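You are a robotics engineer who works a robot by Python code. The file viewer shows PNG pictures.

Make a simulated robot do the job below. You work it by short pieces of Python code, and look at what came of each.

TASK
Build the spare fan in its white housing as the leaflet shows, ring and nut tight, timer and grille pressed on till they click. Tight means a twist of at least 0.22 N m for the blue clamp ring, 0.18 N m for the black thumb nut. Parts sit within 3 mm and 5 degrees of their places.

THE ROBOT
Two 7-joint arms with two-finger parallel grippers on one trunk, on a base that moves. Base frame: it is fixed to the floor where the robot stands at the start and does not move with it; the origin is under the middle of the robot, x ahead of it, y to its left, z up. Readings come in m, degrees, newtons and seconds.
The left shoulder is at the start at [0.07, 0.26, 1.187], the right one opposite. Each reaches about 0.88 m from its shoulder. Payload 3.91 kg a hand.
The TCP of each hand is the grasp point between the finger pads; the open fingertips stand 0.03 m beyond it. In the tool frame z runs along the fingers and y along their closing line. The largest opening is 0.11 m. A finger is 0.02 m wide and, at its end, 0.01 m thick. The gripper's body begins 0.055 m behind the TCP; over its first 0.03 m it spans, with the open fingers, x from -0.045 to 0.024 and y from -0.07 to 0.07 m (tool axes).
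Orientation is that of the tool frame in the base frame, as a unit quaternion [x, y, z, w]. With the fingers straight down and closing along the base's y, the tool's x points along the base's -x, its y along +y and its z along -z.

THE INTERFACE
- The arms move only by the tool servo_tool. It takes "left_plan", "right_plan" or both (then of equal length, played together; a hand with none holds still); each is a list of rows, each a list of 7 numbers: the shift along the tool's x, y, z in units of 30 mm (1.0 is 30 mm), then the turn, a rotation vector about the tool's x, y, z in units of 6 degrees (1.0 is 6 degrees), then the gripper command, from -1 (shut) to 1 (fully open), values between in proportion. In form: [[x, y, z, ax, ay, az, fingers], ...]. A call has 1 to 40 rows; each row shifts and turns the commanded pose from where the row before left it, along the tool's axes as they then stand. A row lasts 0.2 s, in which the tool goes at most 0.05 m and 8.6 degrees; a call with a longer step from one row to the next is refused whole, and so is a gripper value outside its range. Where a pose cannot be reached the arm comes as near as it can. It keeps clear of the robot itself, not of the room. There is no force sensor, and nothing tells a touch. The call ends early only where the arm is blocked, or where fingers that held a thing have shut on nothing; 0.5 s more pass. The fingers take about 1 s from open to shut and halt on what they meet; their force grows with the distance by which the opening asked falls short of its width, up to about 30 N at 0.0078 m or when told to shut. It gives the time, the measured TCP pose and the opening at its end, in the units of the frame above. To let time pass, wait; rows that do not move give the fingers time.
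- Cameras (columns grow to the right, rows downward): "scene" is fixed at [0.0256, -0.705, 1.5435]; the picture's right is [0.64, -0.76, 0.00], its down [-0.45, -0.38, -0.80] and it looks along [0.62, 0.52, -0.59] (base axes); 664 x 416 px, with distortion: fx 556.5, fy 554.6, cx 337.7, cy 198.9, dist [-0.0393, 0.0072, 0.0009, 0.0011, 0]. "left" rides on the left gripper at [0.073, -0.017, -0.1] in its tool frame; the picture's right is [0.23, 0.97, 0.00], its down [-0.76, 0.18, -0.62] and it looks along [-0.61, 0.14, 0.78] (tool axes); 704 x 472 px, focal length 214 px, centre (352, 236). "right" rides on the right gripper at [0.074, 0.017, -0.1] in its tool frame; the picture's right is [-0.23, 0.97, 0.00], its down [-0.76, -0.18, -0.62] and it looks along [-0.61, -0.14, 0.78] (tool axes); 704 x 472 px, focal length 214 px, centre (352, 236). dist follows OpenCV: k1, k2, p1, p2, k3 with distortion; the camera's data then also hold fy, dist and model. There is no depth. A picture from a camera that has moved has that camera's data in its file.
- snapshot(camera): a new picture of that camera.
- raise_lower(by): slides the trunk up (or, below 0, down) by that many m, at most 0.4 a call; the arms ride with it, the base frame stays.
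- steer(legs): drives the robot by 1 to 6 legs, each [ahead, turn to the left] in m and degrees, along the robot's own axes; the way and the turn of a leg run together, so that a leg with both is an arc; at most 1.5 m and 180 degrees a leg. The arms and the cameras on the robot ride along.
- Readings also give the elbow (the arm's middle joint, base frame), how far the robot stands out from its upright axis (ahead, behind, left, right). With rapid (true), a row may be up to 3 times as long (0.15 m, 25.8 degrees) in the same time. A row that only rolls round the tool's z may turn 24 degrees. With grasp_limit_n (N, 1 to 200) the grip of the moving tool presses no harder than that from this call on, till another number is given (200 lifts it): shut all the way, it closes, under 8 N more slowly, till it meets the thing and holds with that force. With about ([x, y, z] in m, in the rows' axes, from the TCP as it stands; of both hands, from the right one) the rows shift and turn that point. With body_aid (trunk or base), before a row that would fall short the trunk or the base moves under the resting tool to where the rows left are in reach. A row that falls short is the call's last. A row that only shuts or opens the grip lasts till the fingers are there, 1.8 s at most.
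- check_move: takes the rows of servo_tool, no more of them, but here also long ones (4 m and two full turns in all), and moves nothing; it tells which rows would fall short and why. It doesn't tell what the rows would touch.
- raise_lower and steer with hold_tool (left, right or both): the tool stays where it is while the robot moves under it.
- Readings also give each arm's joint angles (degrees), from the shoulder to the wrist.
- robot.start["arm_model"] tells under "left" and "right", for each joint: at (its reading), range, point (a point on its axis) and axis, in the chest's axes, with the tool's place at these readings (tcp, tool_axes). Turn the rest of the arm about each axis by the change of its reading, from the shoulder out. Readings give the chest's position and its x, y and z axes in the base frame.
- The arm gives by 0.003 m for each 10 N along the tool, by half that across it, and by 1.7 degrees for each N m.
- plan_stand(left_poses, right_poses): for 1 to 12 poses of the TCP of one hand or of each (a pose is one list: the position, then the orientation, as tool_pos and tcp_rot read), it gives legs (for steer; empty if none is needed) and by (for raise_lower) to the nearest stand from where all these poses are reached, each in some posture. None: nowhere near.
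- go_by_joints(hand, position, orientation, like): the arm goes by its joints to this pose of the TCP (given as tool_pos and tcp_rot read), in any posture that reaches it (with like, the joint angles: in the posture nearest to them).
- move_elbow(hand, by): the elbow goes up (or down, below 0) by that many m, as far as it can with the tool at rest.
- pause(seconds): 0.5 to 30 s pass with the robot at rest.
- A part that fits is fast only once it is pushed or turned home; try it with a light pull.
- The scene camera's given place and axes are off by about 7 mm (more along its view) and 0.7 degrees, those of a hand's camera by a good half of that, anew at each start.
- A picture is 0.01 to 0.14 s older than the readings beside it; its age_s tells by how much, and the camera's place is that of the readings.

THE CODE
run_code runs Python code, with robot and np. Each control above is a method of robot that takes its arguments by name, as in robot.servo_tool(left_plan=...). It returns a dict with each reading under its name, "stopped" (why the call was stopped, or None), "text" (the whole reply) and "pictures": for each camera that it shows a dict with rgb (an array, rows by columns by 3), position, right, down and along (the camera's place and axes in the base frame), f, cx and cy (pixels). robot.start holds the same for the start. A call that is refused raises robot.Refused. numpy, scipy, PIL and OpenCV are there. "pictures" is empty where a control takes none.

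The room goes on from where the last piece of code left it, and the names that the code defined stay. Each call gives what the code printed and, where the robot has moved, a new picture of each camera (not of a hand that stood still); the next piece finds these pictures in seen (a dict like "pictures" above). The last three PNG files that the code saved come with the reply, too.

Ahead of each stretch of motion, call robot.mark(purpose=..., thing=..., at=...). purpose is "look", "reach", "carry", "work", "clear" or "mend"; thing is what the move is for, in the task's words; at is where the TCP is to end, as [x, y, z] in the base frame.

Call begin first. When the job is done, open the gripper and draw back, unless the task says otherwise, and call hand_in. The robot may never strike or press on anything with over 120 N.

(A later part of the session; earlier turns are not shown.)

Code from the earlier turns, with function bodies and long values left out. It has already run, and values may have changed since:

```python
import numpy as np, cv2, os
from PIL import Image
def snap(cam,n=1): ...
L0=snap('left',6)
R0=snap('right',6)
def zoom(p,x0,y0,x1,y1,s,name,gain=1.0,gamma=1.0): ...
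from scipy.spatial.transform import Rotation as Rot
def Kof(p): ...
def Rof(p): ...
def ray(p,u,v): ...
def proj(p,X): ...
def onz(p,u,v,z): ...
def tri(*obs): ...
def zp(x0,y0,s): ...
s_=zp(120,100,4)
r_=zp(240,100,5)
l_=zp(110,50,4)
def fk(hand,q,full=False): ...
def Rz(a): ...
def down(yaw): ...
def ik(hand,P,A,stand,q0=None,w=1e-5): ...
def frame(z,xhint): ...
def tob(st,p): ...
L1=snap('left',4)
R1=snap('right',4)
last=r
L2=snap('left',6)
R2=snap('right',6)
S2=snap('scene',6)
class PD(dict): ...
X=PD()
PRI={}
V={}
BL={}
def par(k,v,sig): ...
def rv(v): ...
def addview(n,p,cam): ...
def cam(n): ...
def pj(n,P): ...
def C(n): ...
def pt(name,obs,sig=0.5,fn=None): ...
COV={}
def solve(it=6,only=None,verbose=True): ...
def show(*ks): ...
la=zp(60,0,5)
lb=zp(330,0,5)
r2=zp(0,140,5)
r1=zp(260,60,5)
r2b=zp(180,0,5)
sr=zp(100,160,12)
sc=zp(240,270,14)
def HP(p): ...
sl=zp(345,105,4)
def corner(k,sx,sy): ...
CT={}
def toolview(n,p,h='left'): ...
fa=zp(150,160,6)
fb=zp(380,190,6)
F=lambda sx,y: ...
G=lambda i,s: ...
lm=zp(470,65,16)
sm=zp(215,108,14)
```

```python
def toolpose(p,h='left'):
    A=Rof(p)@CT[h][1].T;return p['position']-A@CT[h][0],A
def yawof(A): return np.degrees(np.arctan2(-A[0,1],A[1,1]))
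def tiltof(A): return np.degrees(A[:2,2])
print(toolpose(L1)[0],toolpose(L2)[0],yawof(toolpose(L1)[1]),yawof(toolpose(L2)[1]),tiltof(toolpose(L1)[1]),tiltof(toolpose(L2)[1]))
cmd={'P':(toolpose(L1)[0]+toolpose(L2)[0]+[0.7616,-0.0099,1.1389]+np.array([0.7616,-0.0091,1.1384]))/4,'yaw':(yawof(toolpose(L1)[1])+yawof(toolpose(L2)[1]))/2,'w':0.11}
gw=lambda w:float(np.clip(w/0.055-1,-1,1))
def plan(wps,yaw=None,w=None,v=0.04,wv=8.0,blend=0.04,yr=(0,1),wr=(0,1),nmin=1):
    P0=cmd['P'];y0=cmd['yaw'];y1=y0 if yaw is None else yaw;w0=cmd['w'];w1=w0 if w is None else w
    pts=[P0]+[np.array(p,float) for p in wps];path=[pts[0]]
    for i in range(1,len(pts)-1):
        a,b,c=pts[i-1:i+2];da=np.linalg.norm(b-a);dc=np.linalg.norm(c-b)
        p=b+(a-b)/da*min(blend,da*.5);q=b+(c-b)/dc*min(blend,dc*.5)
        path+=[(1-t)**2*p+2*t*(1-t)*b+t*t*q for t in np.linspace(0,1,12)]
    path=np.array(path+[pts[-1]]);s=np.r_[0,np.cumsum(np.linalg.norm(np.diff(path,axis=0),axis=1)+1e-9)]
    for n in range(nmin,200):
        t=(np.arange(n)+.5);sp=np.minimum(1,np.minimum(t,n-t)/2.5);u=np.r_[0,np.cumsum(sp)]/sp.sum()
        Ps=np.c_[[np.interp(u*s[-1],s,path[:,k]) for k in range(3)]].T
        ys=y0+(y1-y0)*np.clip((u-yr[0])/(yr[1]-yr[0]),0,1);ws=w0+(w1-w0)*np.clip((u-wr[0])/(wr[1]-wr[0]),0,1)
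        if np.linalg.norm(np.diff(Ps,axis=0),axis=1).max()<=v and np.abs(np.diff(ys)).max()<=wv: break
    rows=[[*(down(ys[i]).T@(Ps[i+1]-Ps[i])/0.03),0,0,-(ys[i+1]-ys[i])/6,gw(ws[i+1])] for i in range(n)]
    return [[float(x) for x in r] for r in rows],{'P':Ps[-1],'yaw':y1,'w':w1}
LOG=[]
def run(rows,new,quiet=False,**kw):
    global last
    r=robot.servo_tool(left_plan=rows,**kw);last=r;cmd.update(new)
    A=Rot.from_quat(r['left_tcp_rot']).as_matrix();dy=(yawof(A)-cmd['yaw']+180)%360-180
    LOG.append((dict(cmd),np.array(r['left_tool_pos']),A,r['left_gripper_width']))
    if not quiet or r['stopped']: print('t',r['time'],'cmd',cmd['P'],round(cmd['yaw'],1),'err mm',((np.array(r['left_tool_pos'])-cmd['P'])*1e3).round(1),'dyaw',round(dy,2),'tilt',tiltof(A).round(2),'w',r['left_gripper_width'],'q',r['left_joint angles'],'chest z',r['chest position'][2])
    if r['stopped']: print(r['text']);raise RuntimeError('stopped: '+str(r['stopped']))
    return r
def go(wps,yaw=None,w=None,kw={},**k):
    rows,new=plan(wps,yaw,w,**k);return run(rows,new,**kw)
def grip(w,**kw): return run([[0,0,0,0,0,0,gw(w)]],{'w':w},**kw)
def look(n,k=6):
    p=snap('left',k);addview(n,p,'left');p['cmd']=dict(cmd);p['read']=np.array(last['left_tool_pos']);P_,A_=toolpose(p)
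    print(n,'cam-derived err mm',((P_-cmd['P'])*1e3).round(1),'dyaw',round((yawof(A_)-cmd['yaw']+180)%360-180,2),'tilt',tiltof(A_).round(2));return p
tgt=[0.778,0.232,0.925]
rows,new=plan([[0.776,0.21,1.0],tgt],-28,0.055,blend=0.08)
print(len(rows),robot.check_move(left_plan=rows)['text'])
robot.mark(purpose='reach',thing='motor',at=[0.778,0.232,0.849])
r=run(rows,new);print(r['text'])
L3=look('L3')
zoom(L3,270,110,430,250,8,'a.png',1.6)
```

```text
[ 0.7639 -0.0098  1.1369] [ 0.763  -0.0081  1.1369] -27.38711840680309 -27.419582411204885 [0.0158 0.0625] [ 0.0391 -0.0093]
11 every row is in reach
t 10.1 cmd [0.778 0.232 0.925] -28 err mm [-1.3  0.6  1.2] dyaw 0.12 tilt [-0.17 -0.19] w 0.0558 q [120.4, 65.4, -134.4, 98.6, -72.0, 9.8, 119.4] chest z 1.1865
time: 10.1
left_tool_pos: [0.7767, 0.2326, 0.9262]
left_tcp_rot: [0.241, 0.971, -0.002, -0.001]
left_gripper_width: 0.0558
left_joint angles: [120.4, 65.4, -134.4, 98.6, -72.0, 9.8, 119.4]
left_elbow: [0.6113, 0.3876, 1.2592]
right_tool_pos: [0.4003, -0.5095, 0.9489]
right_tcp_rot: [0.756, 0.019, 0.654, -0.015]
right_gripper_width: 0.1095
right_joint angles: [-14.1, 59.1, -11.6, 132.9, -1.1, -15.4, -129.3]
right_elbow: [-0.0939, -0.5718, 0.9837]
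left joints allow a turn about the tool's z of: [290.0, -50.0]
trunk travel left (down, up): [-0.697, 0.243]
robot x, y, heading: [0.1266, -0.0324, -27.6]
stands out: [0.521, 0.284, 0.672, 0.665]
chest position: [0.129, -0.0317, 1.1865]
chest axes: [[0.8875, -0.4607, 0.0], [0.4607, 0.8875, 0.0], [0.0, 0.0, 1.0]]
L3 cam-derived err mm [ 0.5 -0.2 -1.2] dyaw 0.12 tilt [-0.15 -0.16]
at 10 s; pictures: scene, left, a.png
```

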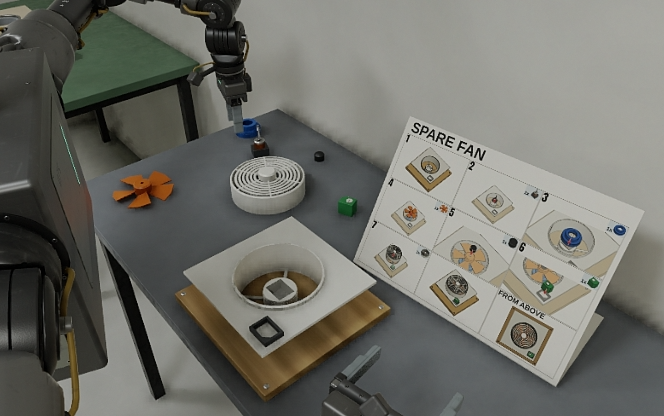

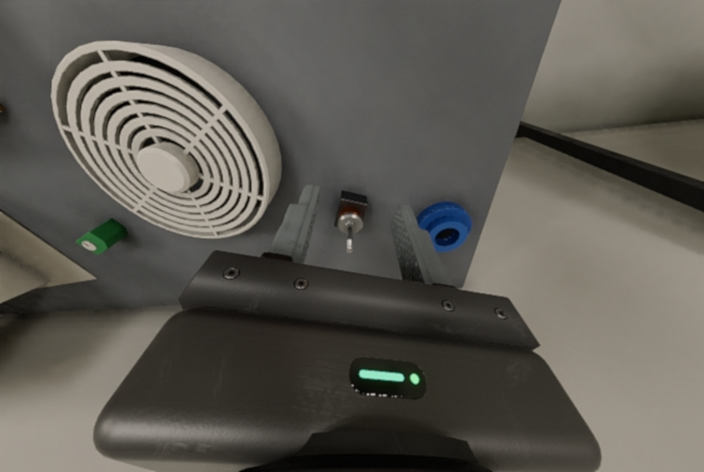

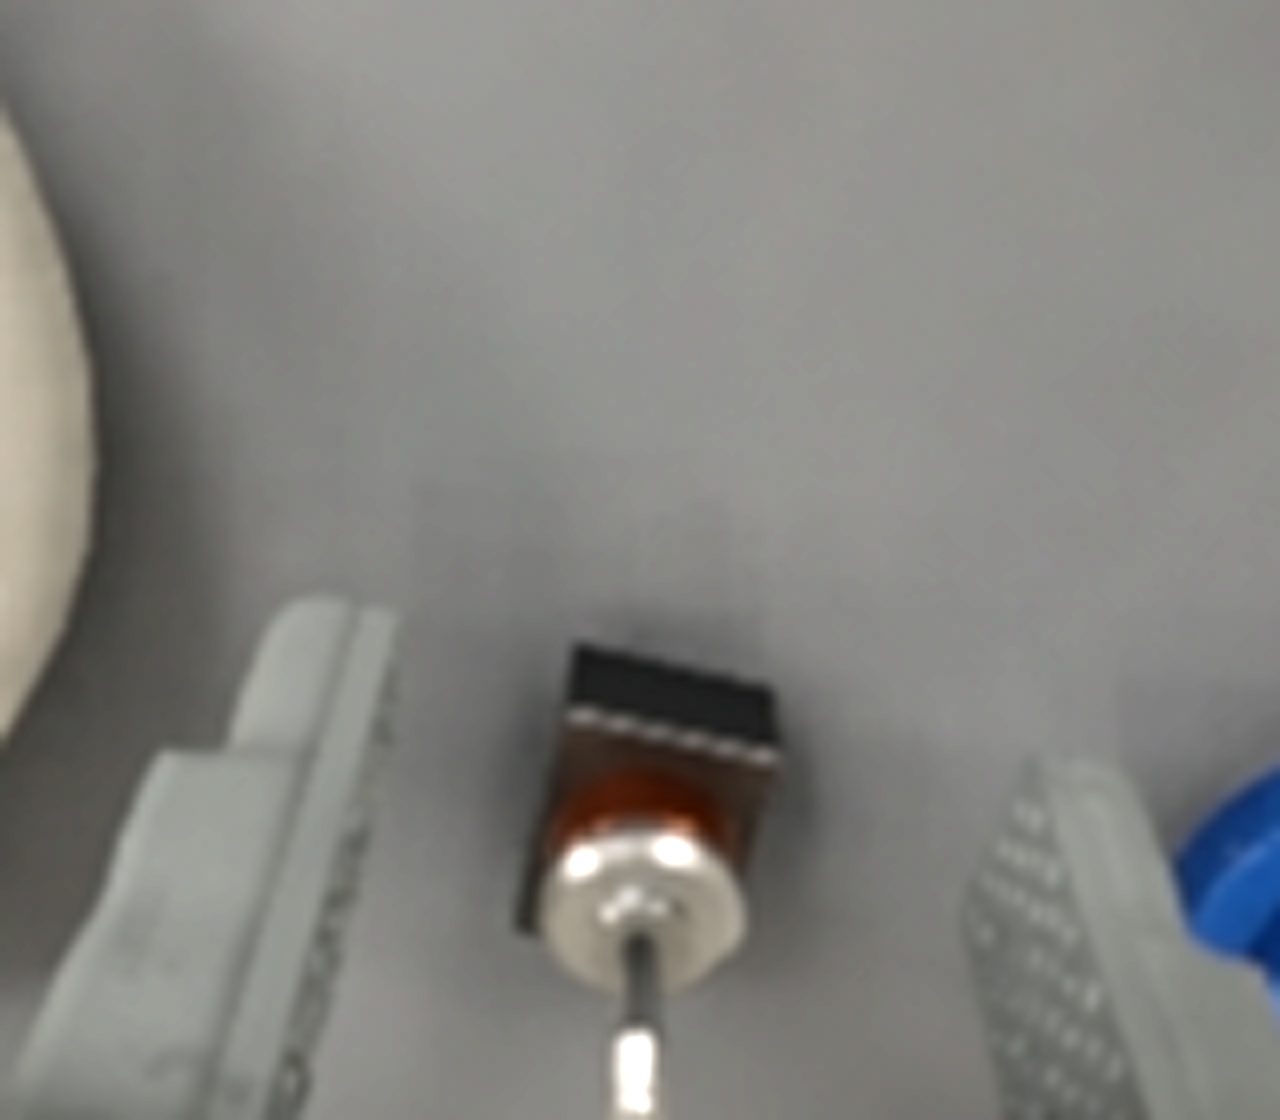

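```python
S3=snap('scene',4)
zoom(np.hstack([S2['rgb'][80:200,200:320],S3['rgb'][80:200,200:320],seen['scene']['rgb'][80:200,200:320]]),0,0,360,120,4,'a.png',1.3)
zoom(L3,320,180,385,262,12,'b.png',1.5)
```

```text
at 10 s; pictures: a.png, b.png
```

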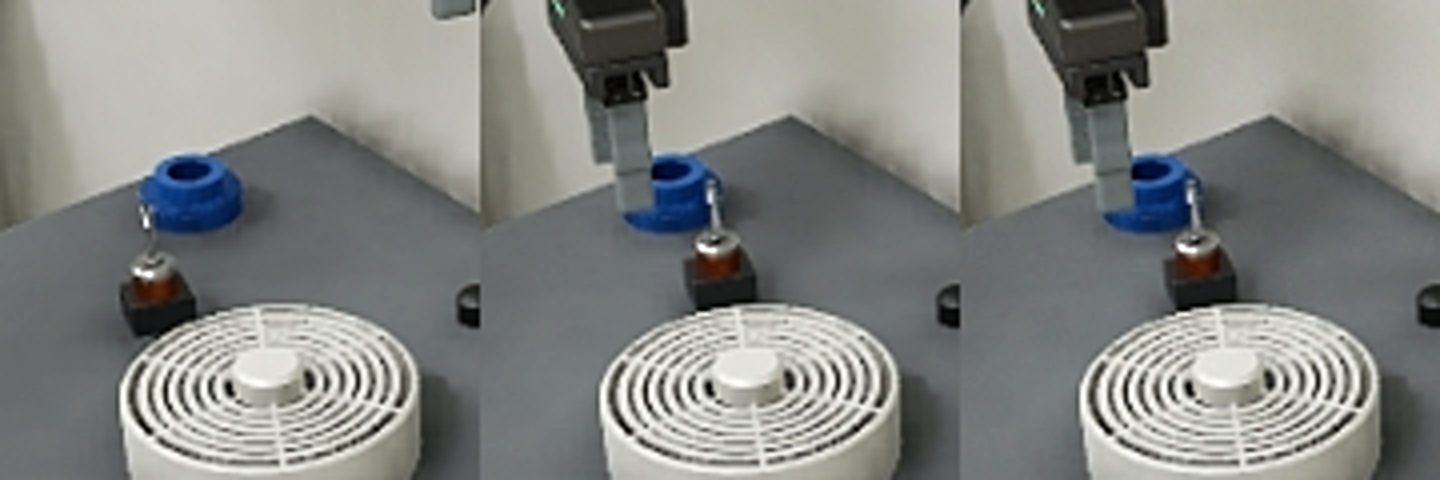

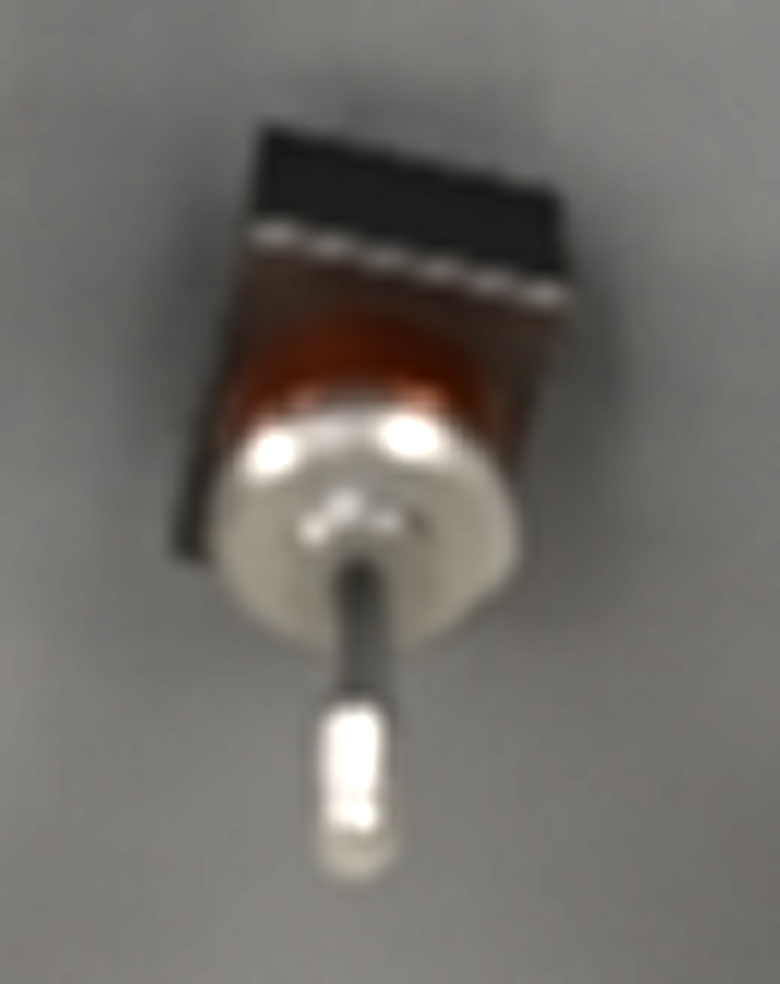

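```python
addview('S3',S3,'scene')
a=S2['rgb'].astype(float);b=S3['rgb'].astype(float);b*=np.median(a/np.maximum(b,1))
zoom(np.clip(np.abs(a-b)*4,0,255).astype(np.uint8),0,0,664,416,2,'a.png')
zoom(S3,235,110,285,165,16,'b.png',1.7)
zoom(L3,40,30,300,265,5,'c.png',1.1)
m3=zp(320,180,12)
print([onz(C('L3'),*m3(*a),0.795) for a in [(262,120),(562,186)]],[onz(C('L3'),*m3(*a),0.815) for a in [(248,222),(572,290),(168,560)]],onz(C('L3'),*m3(356,852),0.876))
```

```text
[array([0.8087, 0.2062, 0.795 ]), array([0.8232, 0.2335, 0.795 ])] [array([0.809 , 0.2057, 0.815 ]), array([0.8237, 0.2335, 0.815 ]), array([0.8443, 0.1866, 0.815 ])] [0.8346 0.2103 0.876 ]
at 10 s; pictures: a.png, b.png, c.png
```

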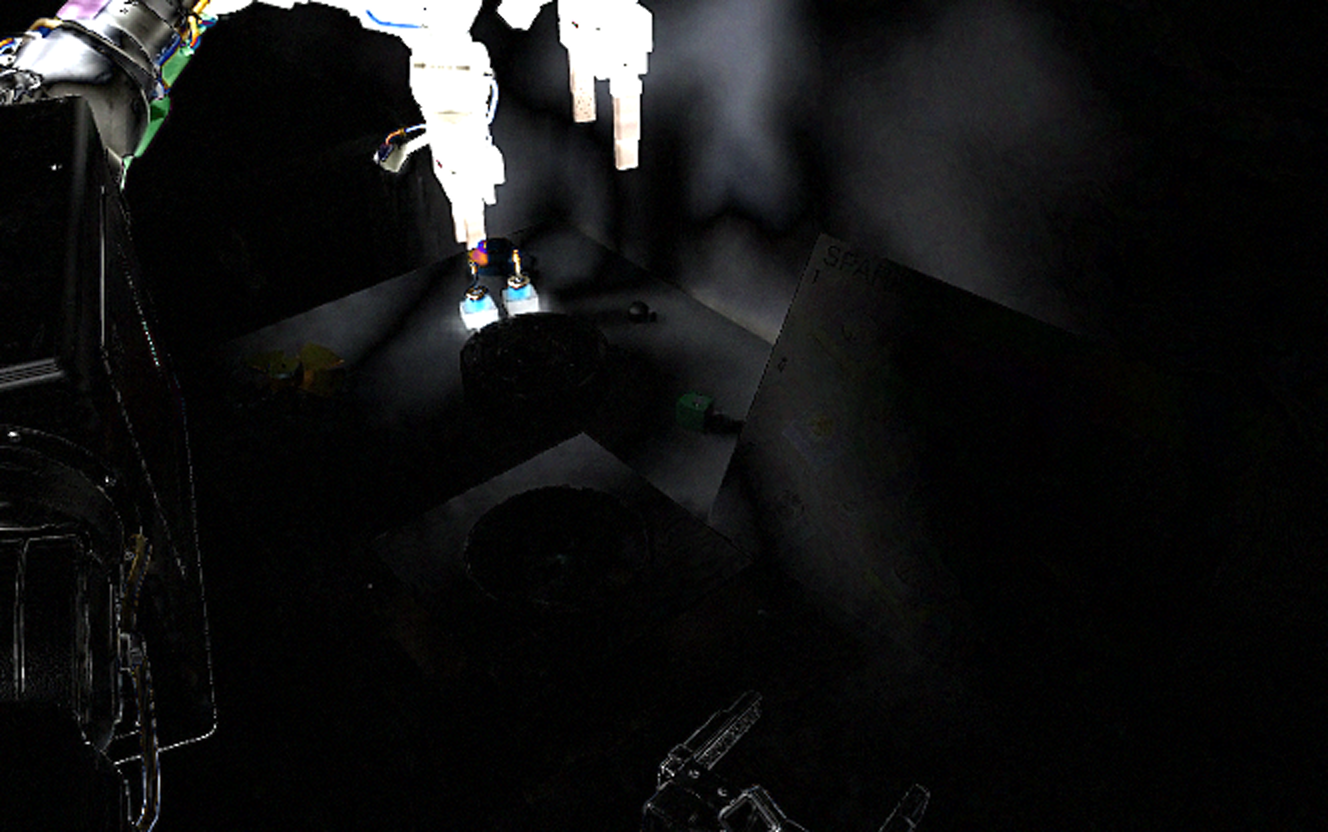

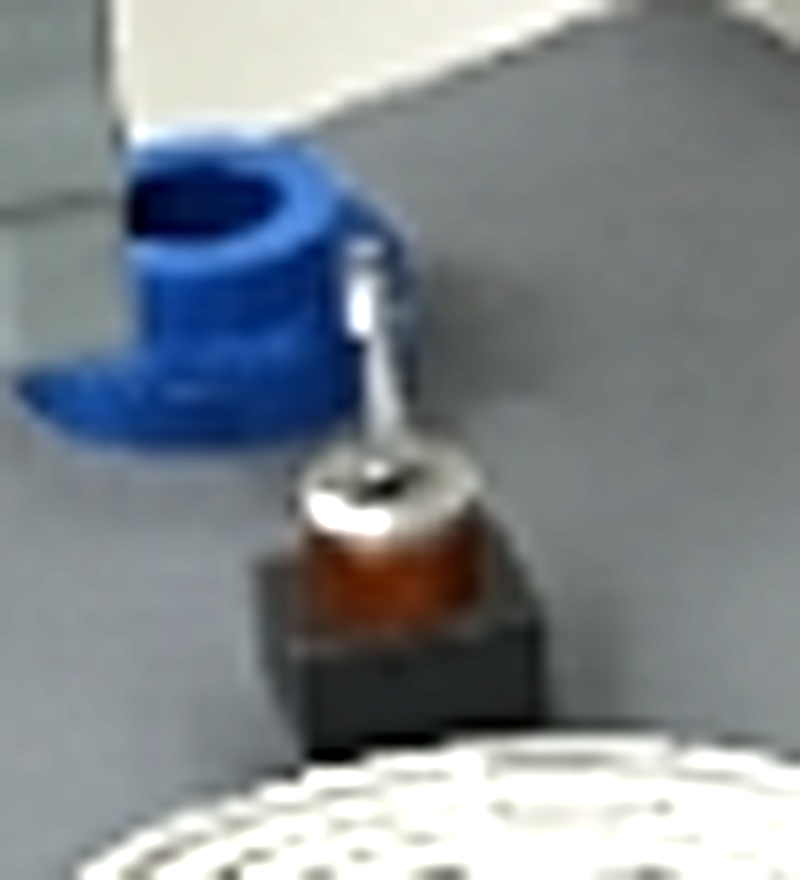

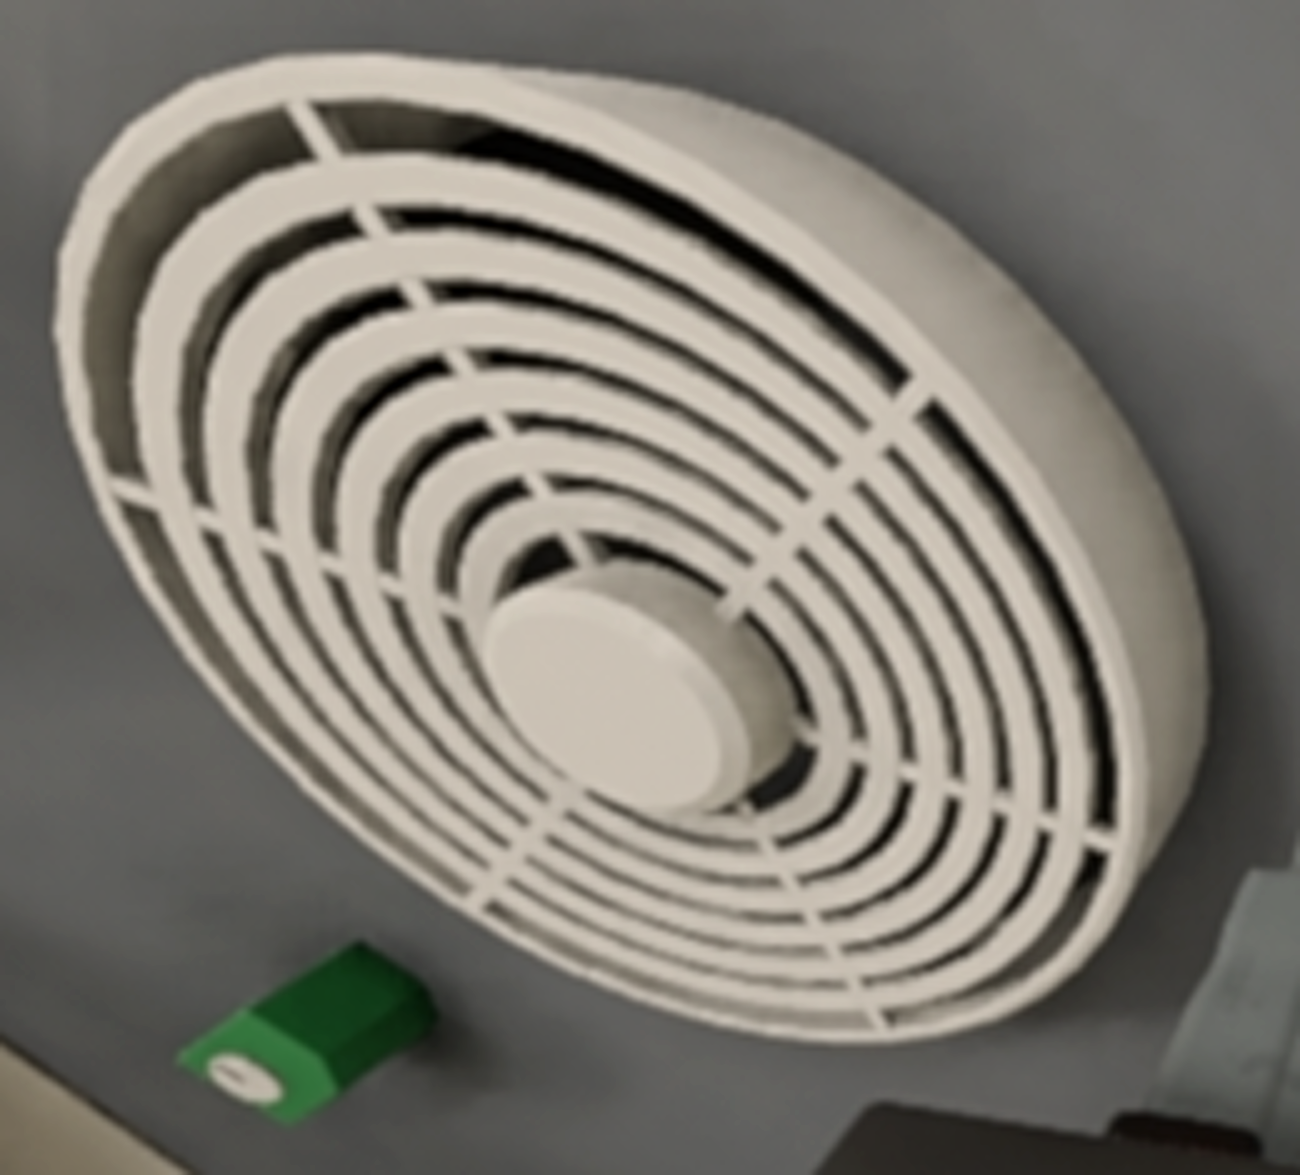

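```python
from scipy.ndimage import map_coordinates, gaussian_filter1d
ED={}
def edge(n,name,fn,ts,s=2.0,thr=6,sig=0.35,pol=0,ch=None,mask=None,wt=None):
    ts=np.array(ts,float);p=pj(n,fn(ts));t=pj(n,fn(ts+1e-3))-p;t/=np.linalg.norm(t,axis=1)[:,None];nr=np.c_[t[:,1],-t[:,0]]
    im=V[n]['rgb'].astype(float);Hh,Ww=im.shape[:2]
    ims=[im[...,k] for k in range(3)] if ch is None else [im@np.array(ch,float)]
    d=np.arange(-s-1.5,s+1.51,0.125);keep=[];Q=[]
    for i in range(len(ts)):
        if not(3<p[i,0]<Ww-4 and 3<p[i,1]<Hh-4): continue
        if mask is not None and not mask(*p[i]): continue
        g=[]
        for c in ims:
            pr=sum(map_coordinates(c,((p[i]+a*t[i])[None]+d[:,None]*nr[i]).T[::-1],order=1,mode='nearest') for a in(-.7,0,.7))/3
            g.append(gaussian_filter1d(pr,4.5,order=1,mode='nearest')*8)
        g=np.array(g);m=np.sqrt((g**2).mean(0)) if pol==0 else pol*g.mean(0)
        ok=np.where((np.abs(d)<=s)&(m>=np.roll(m,1))&(m>=np.roll(m,-1))&(m>thr))[0]
        if len(ok)==0: continue
        j=ok[np.argmax(m[ok]*np.exp(-.5*(d[ok]/s)**2))];den=m[j-1]-2*m[j]+m[j+1];dd=d[j]+0.125*(0.5*(m[j-1]-m[j+1])/den if den<0 else 0)
        keep.append(i);Q.append(p[i]+dd*nr[i])
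    if len(keep)<2: BL.pop((name,n),None);ED.pop((name,n),None);return 0
    Q=np.array(Q);tk=ts[keep];nk=nr[keep];sg=sig*max(1,np.sqrt(len(keep)/(wt or 12)))
    f=lambda:((pj(n,fn(tk))-Q)*nk).sum(1)/sg
    f.c=0.5/sg;f.sg=sg;BL[(name,n)]=f;ED[(name,n)]=(fn,ts,Q);return len(keep)
def circ(cf):
    def fn(t):
        x,y,z,r=cf();a=np.radians(t);return np.c_[x+r*np.cos(a),y+r*np.sin(a),z+0*a]
    return fn
def seg(af,bf): return lambda t:af()[None]*(1-t[:,None])+bf()[None]*t[:,None]
def over(n,x0,y0,x1,y1,s,name,gain=1.3,extra=(),edges=True):
    c=cv2.resize(V[n]['rgb'][y0:y1,x0:x1],None,fx=s,fy=s,interpolation=cv2.INTER_CUBIC);c=np.clip(c*float(gain),0,255).astype(np.uint8)
    tp=lambda q:np.round(np.clip((q-[x0,y0]+.5)*s-.5,-1e4,1e4)*16).astype(np.int32)
    for (k,v),(fn,ts,Q) in ED.items():
        if v!=n or not edges: continue
        cv2.polylines(c,[tp(pj(n,fn(ts)))],False,(0,255,0),1,cv2.LINE_AA,4)
        for q in tp(Q): cv2.circle(c,tuple(int(a) for a in q),28,(255,0,0),-1,cv2.LINE_AA,4)
    for P_ in extra: cv2.polylines(c,[tp(pj(n,P_))],False,(0,255,255),1,cv2.LINE_AA,4)
    Image.fromarray(c).save(name)
def azto(n,c): o=cam(n)[0];return np.degrees(np.arctan2(o[1]-c[1],o[0]-c[0]))
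par('zt',0.795,0.01)
for k in('tfar','tnear'): BL[(k,'z')]=(lambda k=k:(X[k][2:]-X['zt'])/0.001)
# motor: pose (x,y,zbottom,yaw); dims: half long, half short, block h, can r, can h, shaft h
par('M',[0.834,0.210,-28],[1,1,100]);par('Md',[0.02,0.0155,0.02,0.0135,0.042,0.081],0.02)
def MP(p): m=X['M'];return np.array(p,float)@Rz(m[2]).T+[m[0],m[1],X['zt'][0]]
mc=lambda sx,sy,top,T=MP:(lambda:T([sx*X['Md'][0],sy*X['Md'][1],top*X['Md'][2]]))
s3=zp(235,110,16)
pt('m1',{'L3':m3(262,120)},.5,mc(-1,-1,0));pt('m2',{'L3':m3(562,186)},.5,mc(-1,1,0))
pt('m3',{'L3':m3(248,222),'S3':s3(288,652)},.5,mc(-1,-1,1));pt('m4',{'L3':m3(572,290),'S3':s3(248,560)},.5,mc(-1,1,1));pt('m5',{'L3':m3(168,560),'S3':s3(547,614)},.5,mc(1,-1,1))
pt('mshaft',{'L3':m3(356,850),'S3':s3(364,252)},.4,lambda:MP([0,0,X['Md'][5]]))
BL[('shaft','z')]=lambda:(X['shaft'][2:]-X['zt']-X['Md'][5])/0.001
pt('mcan',{'L3':m3(364,538),'S3':s3(393,483)},.5,lambda:MP([0,0,X['Md'][4]]))
l3=zp(40,30,5)
pt('dial',{'L3':l3(246,1078)});pt('knob',{'L3':l3(610,703)},.8);pt('ringtop',{'L3':(447.3,237.3)},.8)
solve();show('zt','M','Md','v_L3','m_left','knob','ringtop')
par('G',[0.725,0.075],1);par('Gd',[0.079,0.046],0.02)
gtop=circ(lambda:(*X['G'],X['zt'][0]+X['Gd'][1],X['Gd'][0]));gbot=circ(lambda:(*X['G'],X['zt'][0],X['Gd'][0]))
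par('B',X['ringtop'][:2],1);par('Bd',[0.0145,0.0235,0.031,0.033,0.017],0.02)
bhole=circ(lambda:(*X['B'],X['zt'][0]+X['Bd'][2],X['Bd'][0]));btop=circ(lambda:(*X['B'],X['zt'][0]+X['Bd'][2],X['Bd'][1]));bbot=circ(lambda:(*X['B'],X['zt'][0],X['Bd'][3]));bsh=circ(lambda:(*X['B'],X['zt'][0]+X['Bd'][4],X['Bd'][3]))
A360=np.arange(0,361,6.)
ex=[f(A360) for f in(gtop,gbot,bhole,btop,bbot,bsh)]
over('L3',40,30,490,270,3,'a.png',extra=ex);over('L2',330,0,580,180,5,'b.png',extra=ex);over('S',215,105,320,220,9,'c.png',extra=ex)
```

```text
bad [(('p_nr', 'S'), 1.7)]
zt [0.7976] +- [0.0016]
M [  0.8315   0.2111 -28.2214] +- [0.0009 0.0006 0.7117]
Md [0.0197 0.0154 0.0212 0.0135 0.0393 0.0812] +- [0.0004 0.0003 0.0011 0.02   0.0013 0.0012]
v_L3 [-0.0003  0.0001  0.0001 -0.0001  0.0003  0.    ] +- [0.0004 0.0005 0.0004 0.0011 0.0011 0.0011]
m_left [-0.0032 -0.001  -0.0073 -0.0022 -0.0042 -0.0042] +- [0.0003 0.0004 0.0005 0.0019 0.0014 0.001 ]
knob [0.7258 0.075  0.8545] +- [0.0007 0.0009 0.0012]
ringtop [0.8879 0.3189 0.8251] +- [0.0013 0.0011 0.0014]
at 10 s; pictures: a.png, b.png, c.png
```

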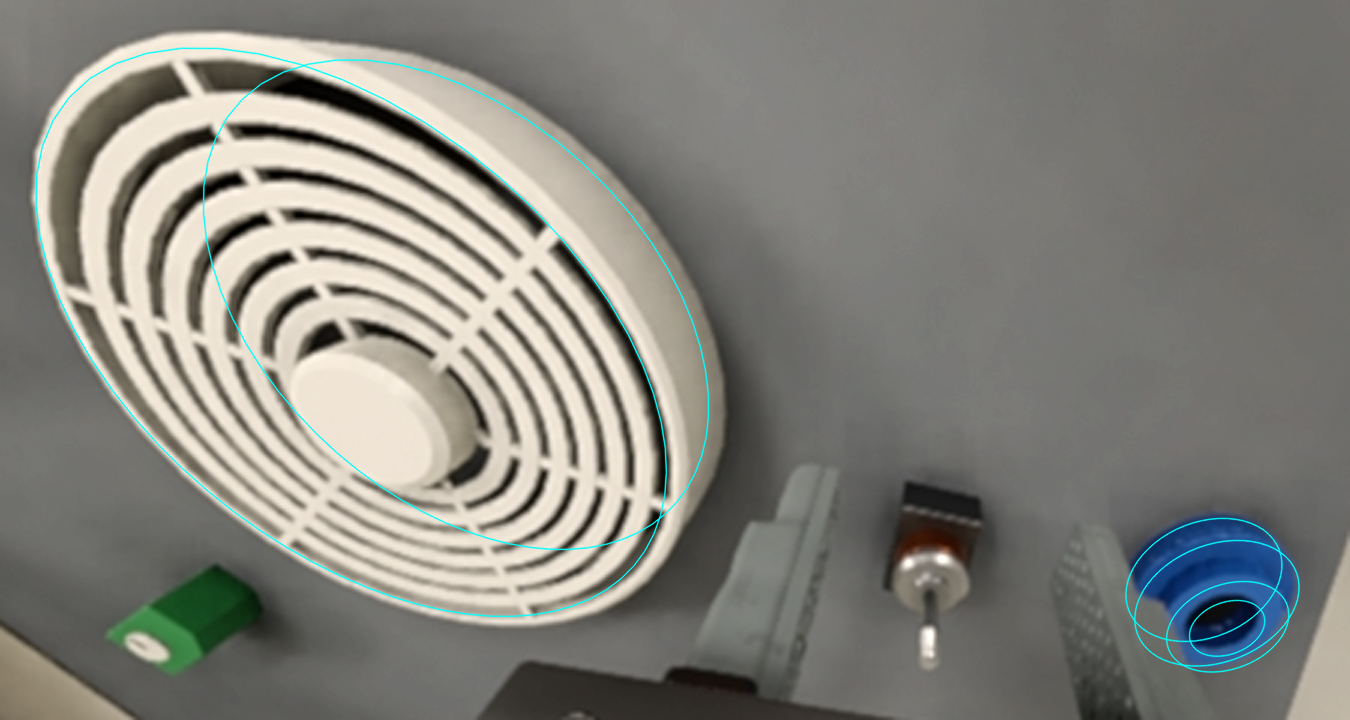

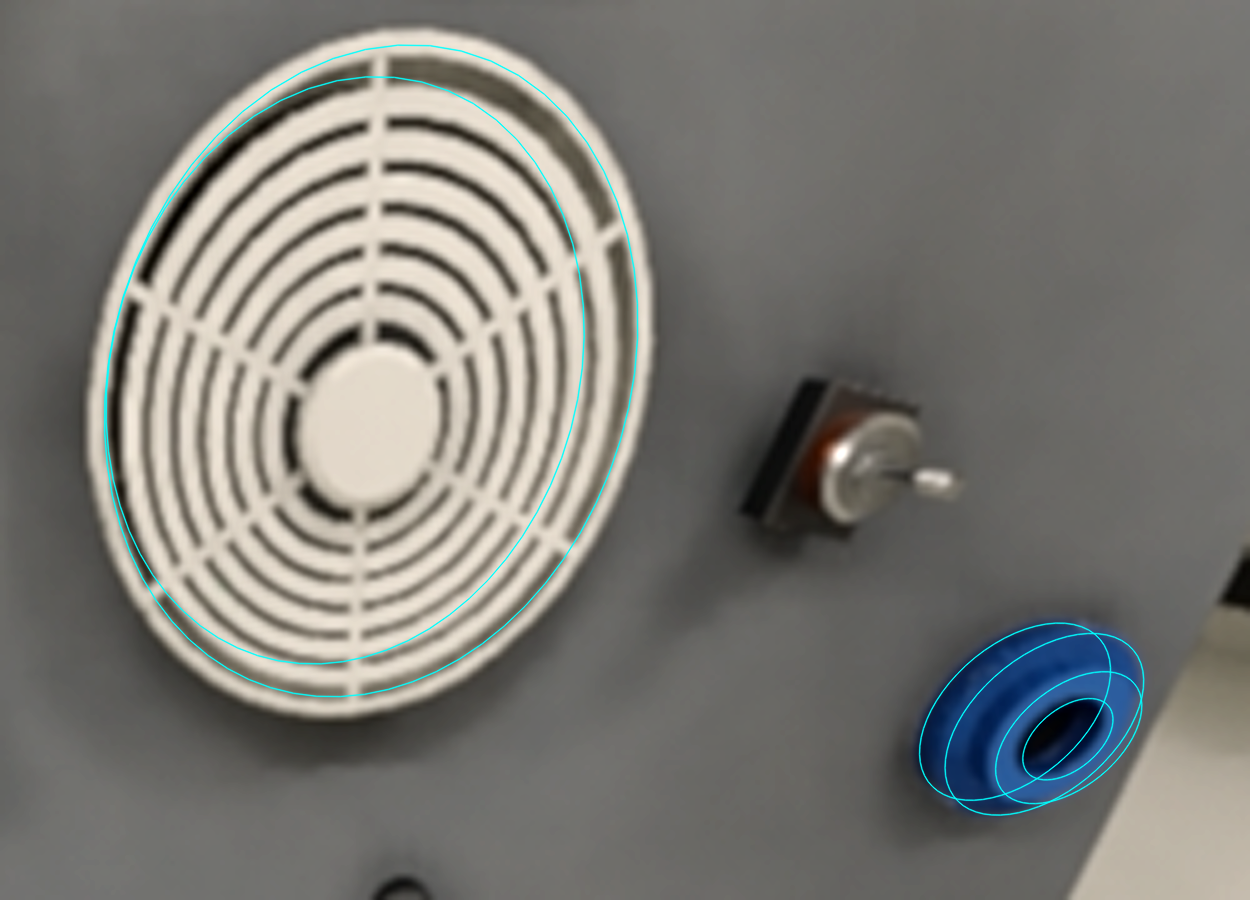

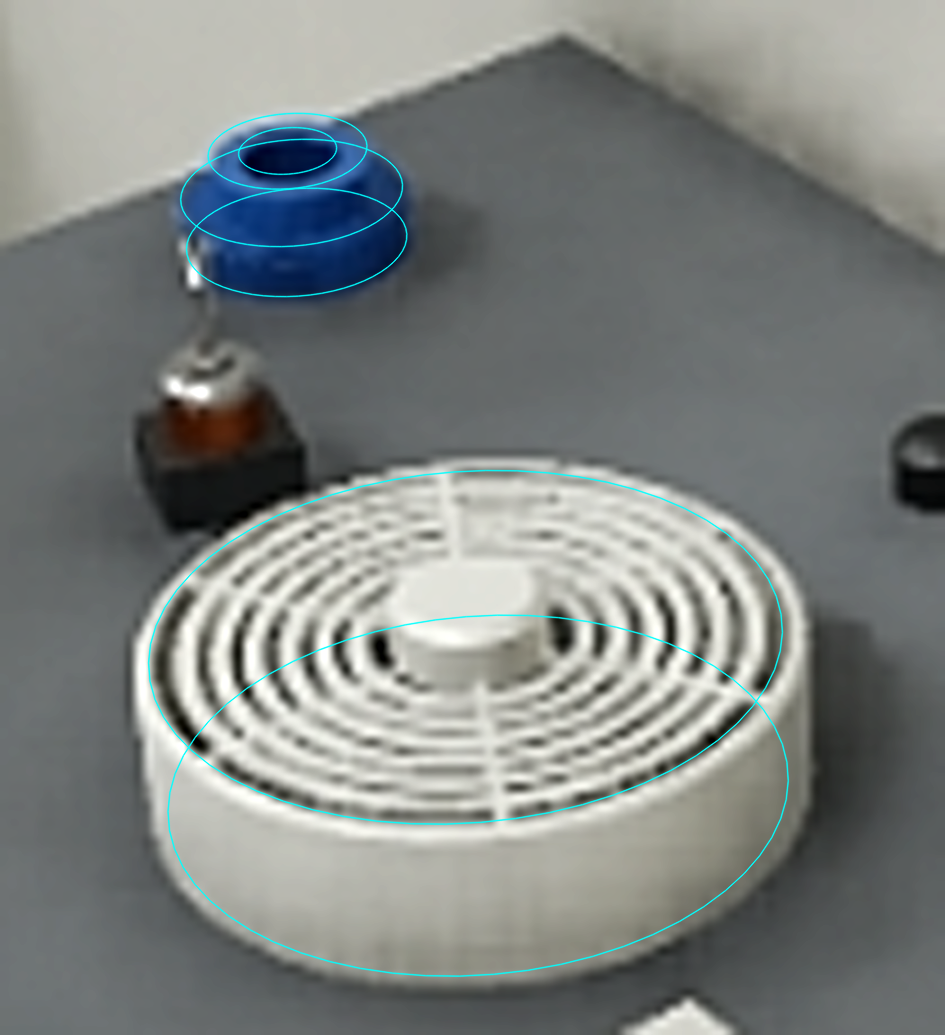

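```python
X['Gd'][:]=[0.0842,0.0455];X['Bd'][:]=[0.0145,0.0235,0.029,0.034,0.015]
def sil(n,c,r,near,margin=8,step=4):
    o=cam(n)[0];d=np.hypot(o[0]-c[0],o[1]-c[1]);a=azto(n,c);h=np.degrees(np.arccos(min(1,r/d)))
    return np.arange(a-h+margin,a+h-margin,step) if near else np.arange(a+h+margin,a+360-h-margin,step)
def gmask(w,h='left'):
    m=np.zeros((472,704),np.uint8);n='TL' if h=='left' else 'TR'
    for s in(-1,1):
        for (t,z0,z1) in((0.011,0.031,0.0),(0.02,0.006,-0.06)):
            P_=np.array([[x,s*(w/2+y),z] for x in(-.011,.011) for y in(-.0005,t) for z in(z0,z1)])
            cv2.fillConvexPoly(m,cv2.convexHull(pj(n,P_).round().astype(np.int32)),1)
    poly=[(212,247),(192,238),(155,285),(160,320),(90,430),(90,472),(606,472),(590,410),(540,340),(508,292)] if h=='left' else [(172,294),(540,240),(590,300),(590,325),(704,465),(704,472),(50,472),(125,365)]
    cv2.fillPoly(m,[np.array(poly)],1);m=cv2.dilate(m,np.ones((7,7),np.uint8))
    return lambda u,v:not m[int(v),int(u)]
mo=gmask(.11);m55=gmask(.0558);mr=gmask(.11,'right')
BLUE=[-1,0,1]
pl=lambda a,b:seg(corner('plate',*a),corner('plate',*b))
PE={'n':pl((-1,-1),(-1,1)),'l':pl((-1,1),(1,1)),'f':pl((1,1),(1,-1)),'r':pl((1,-1),(-1,-1))}
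pk=lambda a,b:seg(corner('pock',*a),corner('pock',*b))
KE={'n':pk((-1,-1),(-1,1)),'l':pk((-1,1),(1,1)),'f':pk((1,1),(1,-1)),'r':pk((1,-1),(-1,-1))}
par('hub',0.029,0.01);hubc=circ(lambda:(*X['H'][:2],X['pock'][2],X['hub'][0]))
TT=np.linspace(.04,.96,30);T8=np.linspace(.15,.85,8)
for it in range(3):
    s=2.5 if it==0 else 1.5
    for n,m in(('L0',mo),('L2',mo),('L3',m55),('S',None),('R0',mr)):
        edge(n,'gtop',gtop,sil(n,X['G'],.084,False),s,mask=m)
        if n!='L2': edge(n,'gbot',gbot,sil(n,X['G'],.084,True),s,mask=m)
    for n,m in(('L0',mo),('L2',mo),('L3',m55),('S',None)):
        edge(n,'bhole',bhole,np.arange(0,360,15),s,mask=m,thr=4);edge(n,'bbot',bbot,sil(n,X['B'],.034,True,step=8),s,mask=m,ch=BLUE)
    for n,m,ks in(('S',None,'lf'),('R0',mr,'lfr'),('R1',mr,'lf'),('L2',mo,'r'),('R2',mr,'l')):
        for k in ks: edge(n,'pe'+k,PE[k],TT,s,mask=m)
    for n in('S','R0','R1'):
        for k in KE: edge(n,'ke'+k,KE[k],T8,1.5)
        edge(n,'hub',hubc,sil(n,X['H'],.029,False,step=8),s)
    edge('L3','mb',seg(mc(-1,-1,0),mc(-1,1,0)),T8,s);edge('L3','ml',seg(mc(-1,-1,1),mc(1,-1,1)),T8,s);edge('L3','mr',seg(mc(-1,1,1),mc(1,1,1)),np.linspace(.1,.5,5),s,thr=3)
    solve(3)
show('zt','M','Md','G','Gd','B','Bd','H','plate','pock','hub','v_L0','v_L2','v_L3','m_left')
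over('L3',40,30,490,270,3,'a.png');over('R1',330,55,540,210,6,'b.png')
```

```text
bad [(('p_nr', 'S'), 1.7), (('p_nr', 'R2'), 2.0), (('p_fl', 'L2'), 1.7), (('p_fl', 'L0'), 1.9), (('m3', 'S3'), 2.1), (('ml', 'L3'), 2.8), (('mr', 'L3'), 2.8)]
bad [(('p_nr', 'S'), 1.7), (('p_nr', 'R2'), 2.5), (('p_fl', 'L2'), 1.9), (('p_fl', 'L0'), 1.9), (('m3', 'S3'), 2.1)]
bad [(('p_nr', 'S'), 1.7), (('p_nr', 'R2'), 2.6), (('p_fl', 'L2'), 1.9), (('p_fl', 'L0'), 2.0), (('m3', 'S3'), 2.1)]
zt [0.7968] +- [0.0007]
M [  0.8317   0.2108 -28.773 ] +- [0.0007 0.0005 0.5258]
Md [0.0194 0.0158 0.021  0.0135 0.0396 0.0819] +- [0.0004 0.0001 0.0006 0.02   0.0009 0.0006]
G [0.726 0.075] +- [0.0005 0.0004]
Gd [0.0838 0.0452] +- [0.0002 0.0005]
B [0.8868 0.3186] +- [0.0008 0.0006]
Bd [0.0138 0.0235 0.0286 0.0331 0.017 ] +- [0.0001 0.02   0.0004 0.0003 0.02  ]
H [ 0.491  -0.196  -8.8343] +- [0.0004 0.0004 0.0649]
plate [0.1187 0.1187 0.8745] +- [0.0002 0.0002 0.0006]
pock [0.0162 0.0202 0.8428] +- [0.0001 0.0001 0.0006]
hub [0.0297] +- [0.0001]
v_L0 [ 0.0001  0.0001 -0.0005  0.0008  0.001   0.0008] +- [0.0004 0.0004 0.0004 0.0009 0.001  0.0009]
v_L2 [ 0.0001 -0.0004  0.0003 -0.0014 -0.0005  0.0003] +- [0.0004 0.0004 0.0003 0.0009 0.001  0.0009]
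v_L3 [-0.0006  0.0005  0.0009  0.      0.0007 -0.0012] +- [0.0004 0.0004 0.0003 0.001  0.001  0.0009]
m_left [-0.0032 -0.0001 -0.0076  0.0022 -0.0049 -0.0034] +- [0.0002 0.0004 0.0005 0.0015 0.0012 0.0009]
at 10 s; pictures: a.png, b.png
```

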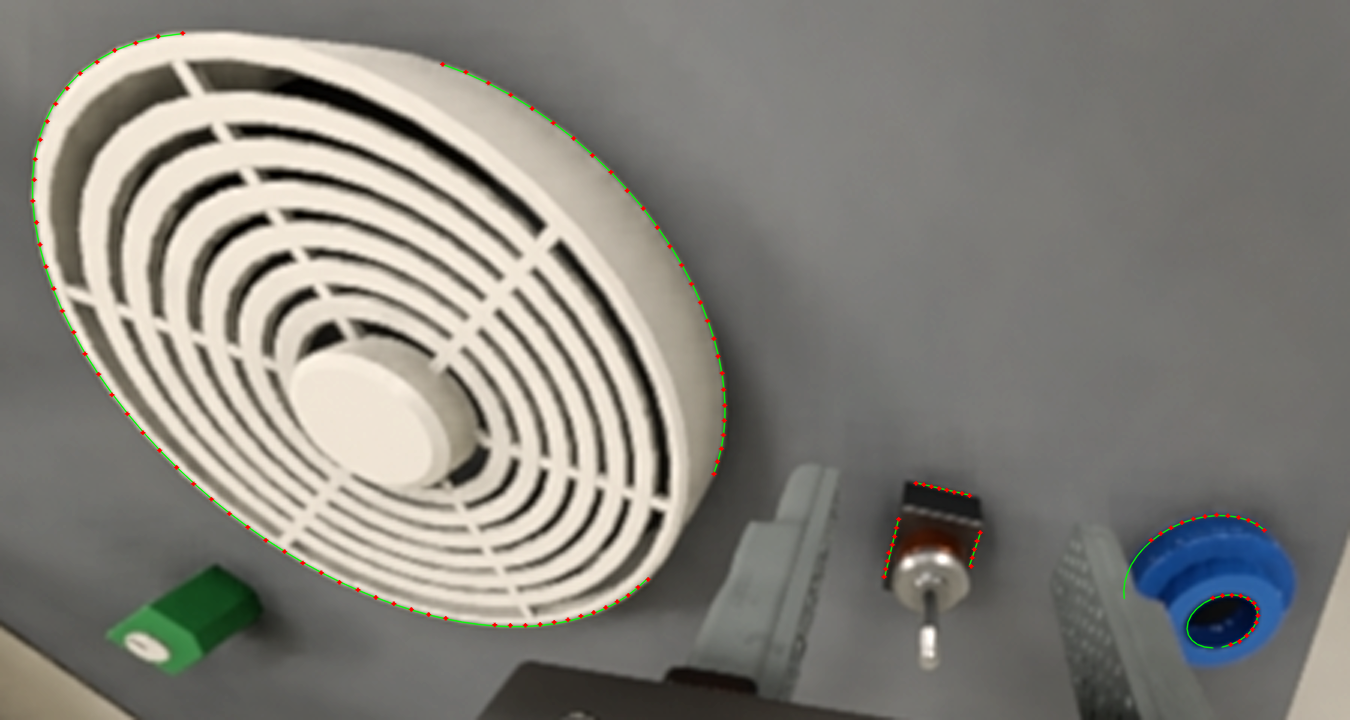

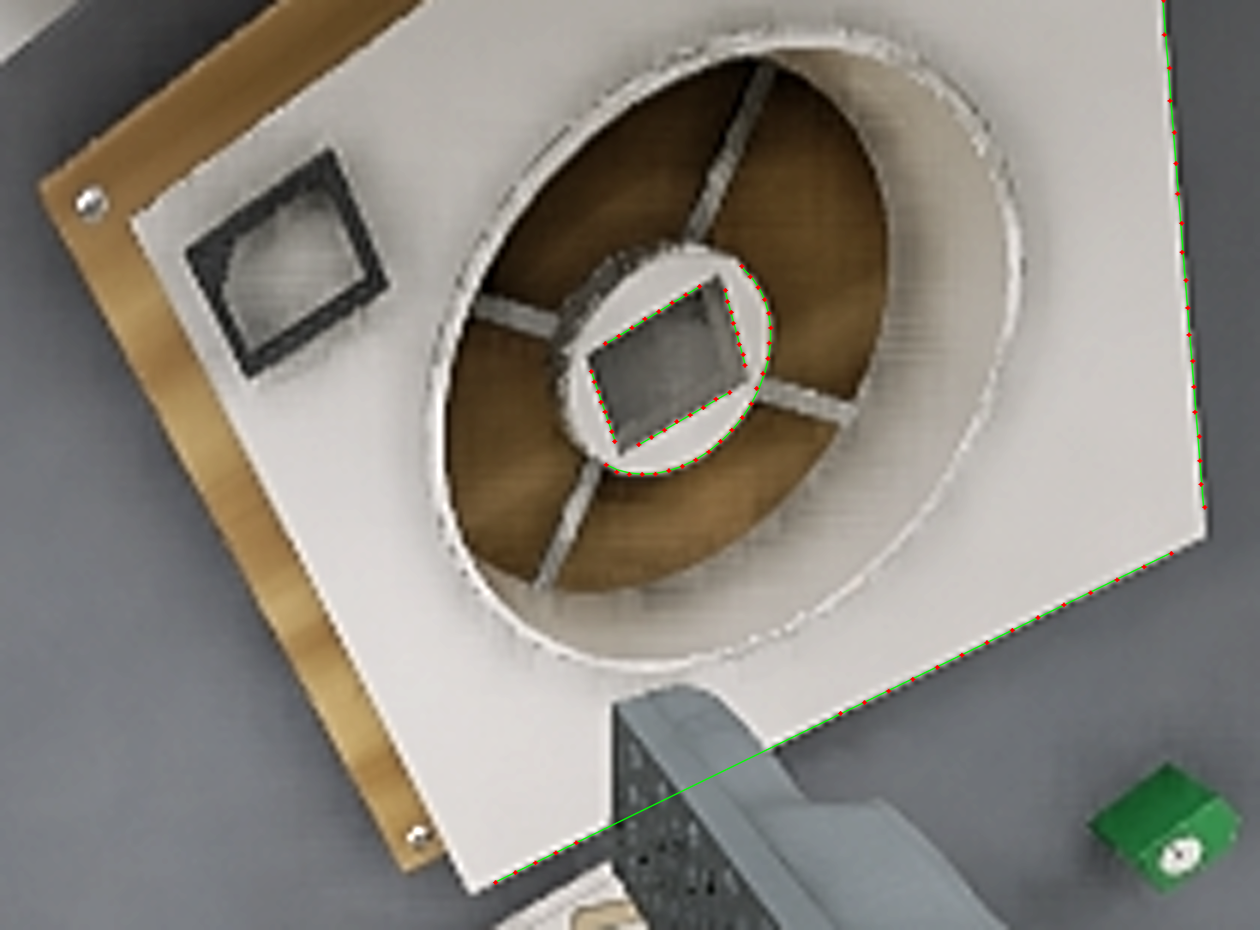

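```python
par('off',np.zeros(3),0.002)
def cam(n):
    p=V[n];m=X['m_'+p['cam']];R=p['R0']@rv(m[3:]);o=p['position']+p['R0']@m[:3]
    if p['cam']!='scene':
        v=X['v_'+p.get('same',n)];R=rv(v[3:])@R;o=o+v[:3]
    if p.get('usecmd'): o=o+X['off']
    return o,R
def usecmd(n):
    p=V[n];P_,A_=toolpose(p);e=(P_+p['read'])/2-p['cmd']['P'];p['A']=A_
    p['position']=p['cmd']['P']+A_@CT['left'][0];p['usecmd']=True
    par('v_'+n,np.zeros(6),np.r_[[.0004]*3,[.001]*3]);BL[('read',n)]=lambda:(X['off']+X['v_'+n][:3]-e)/0.0008
def look(n,k=6):
    p=snap('left',k);addview(n,p,'left');p['cmd']=dict(cmd);p['read']=np.array(last['left_tool_pos']);p['w']=last['left_gripper_width'];P_,A_=toolpose(p)
    print(n,'cam-derived err mm',((P_-cmd['P'])*1e3).round(1),'dyaw',round((yawof(A_)-cmd['yaw']+180)%360-180,2),'tilt',tiltof(A_).round(2));usecmd(n);return p
def toolof(n):
    p=V[n];v=X['v_'+n];A=rv(v[3:])@p['A'];return p['position']+X['off']+v[:3]-A@CT['left'][0],A
usecmd('L3')
for n in('L0','L2','R0','R1','R2'): PRI['v_'+n][1][:3]=0.001
for b in [('p_nr','R2'),('p_nr','S')]: del BL[b]
robot.mark(purpose='reach',thing='motor',at=[0.8317,0.2108,0.85])
go([[0.8317,0.2108,0.90],[0.8317,0.2108,0.850]],-28.6,v=0.025,blend=0.03)
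L4=look('L4');zoom(L4,290,130,440,300,7,'a.png',1.6)
```

```text
t 12.2 cmd [0.8317 0.2108 0.85  ] -28.6 err mm [0. 0. 1.] dyaw 0.11 tilt [-0.17 -0.19] w 0.0558 q [98.6, 57.9, -122.3, 79.5, -66.0, 9.0, 111.2] chest z 1.1885
L4 cam-derived err mm [ 0.7  0.1 -1.4] dyaw 0.17 tilt [-0.   -0.11]
at 12 s; pictures: scene, left, a.png
```

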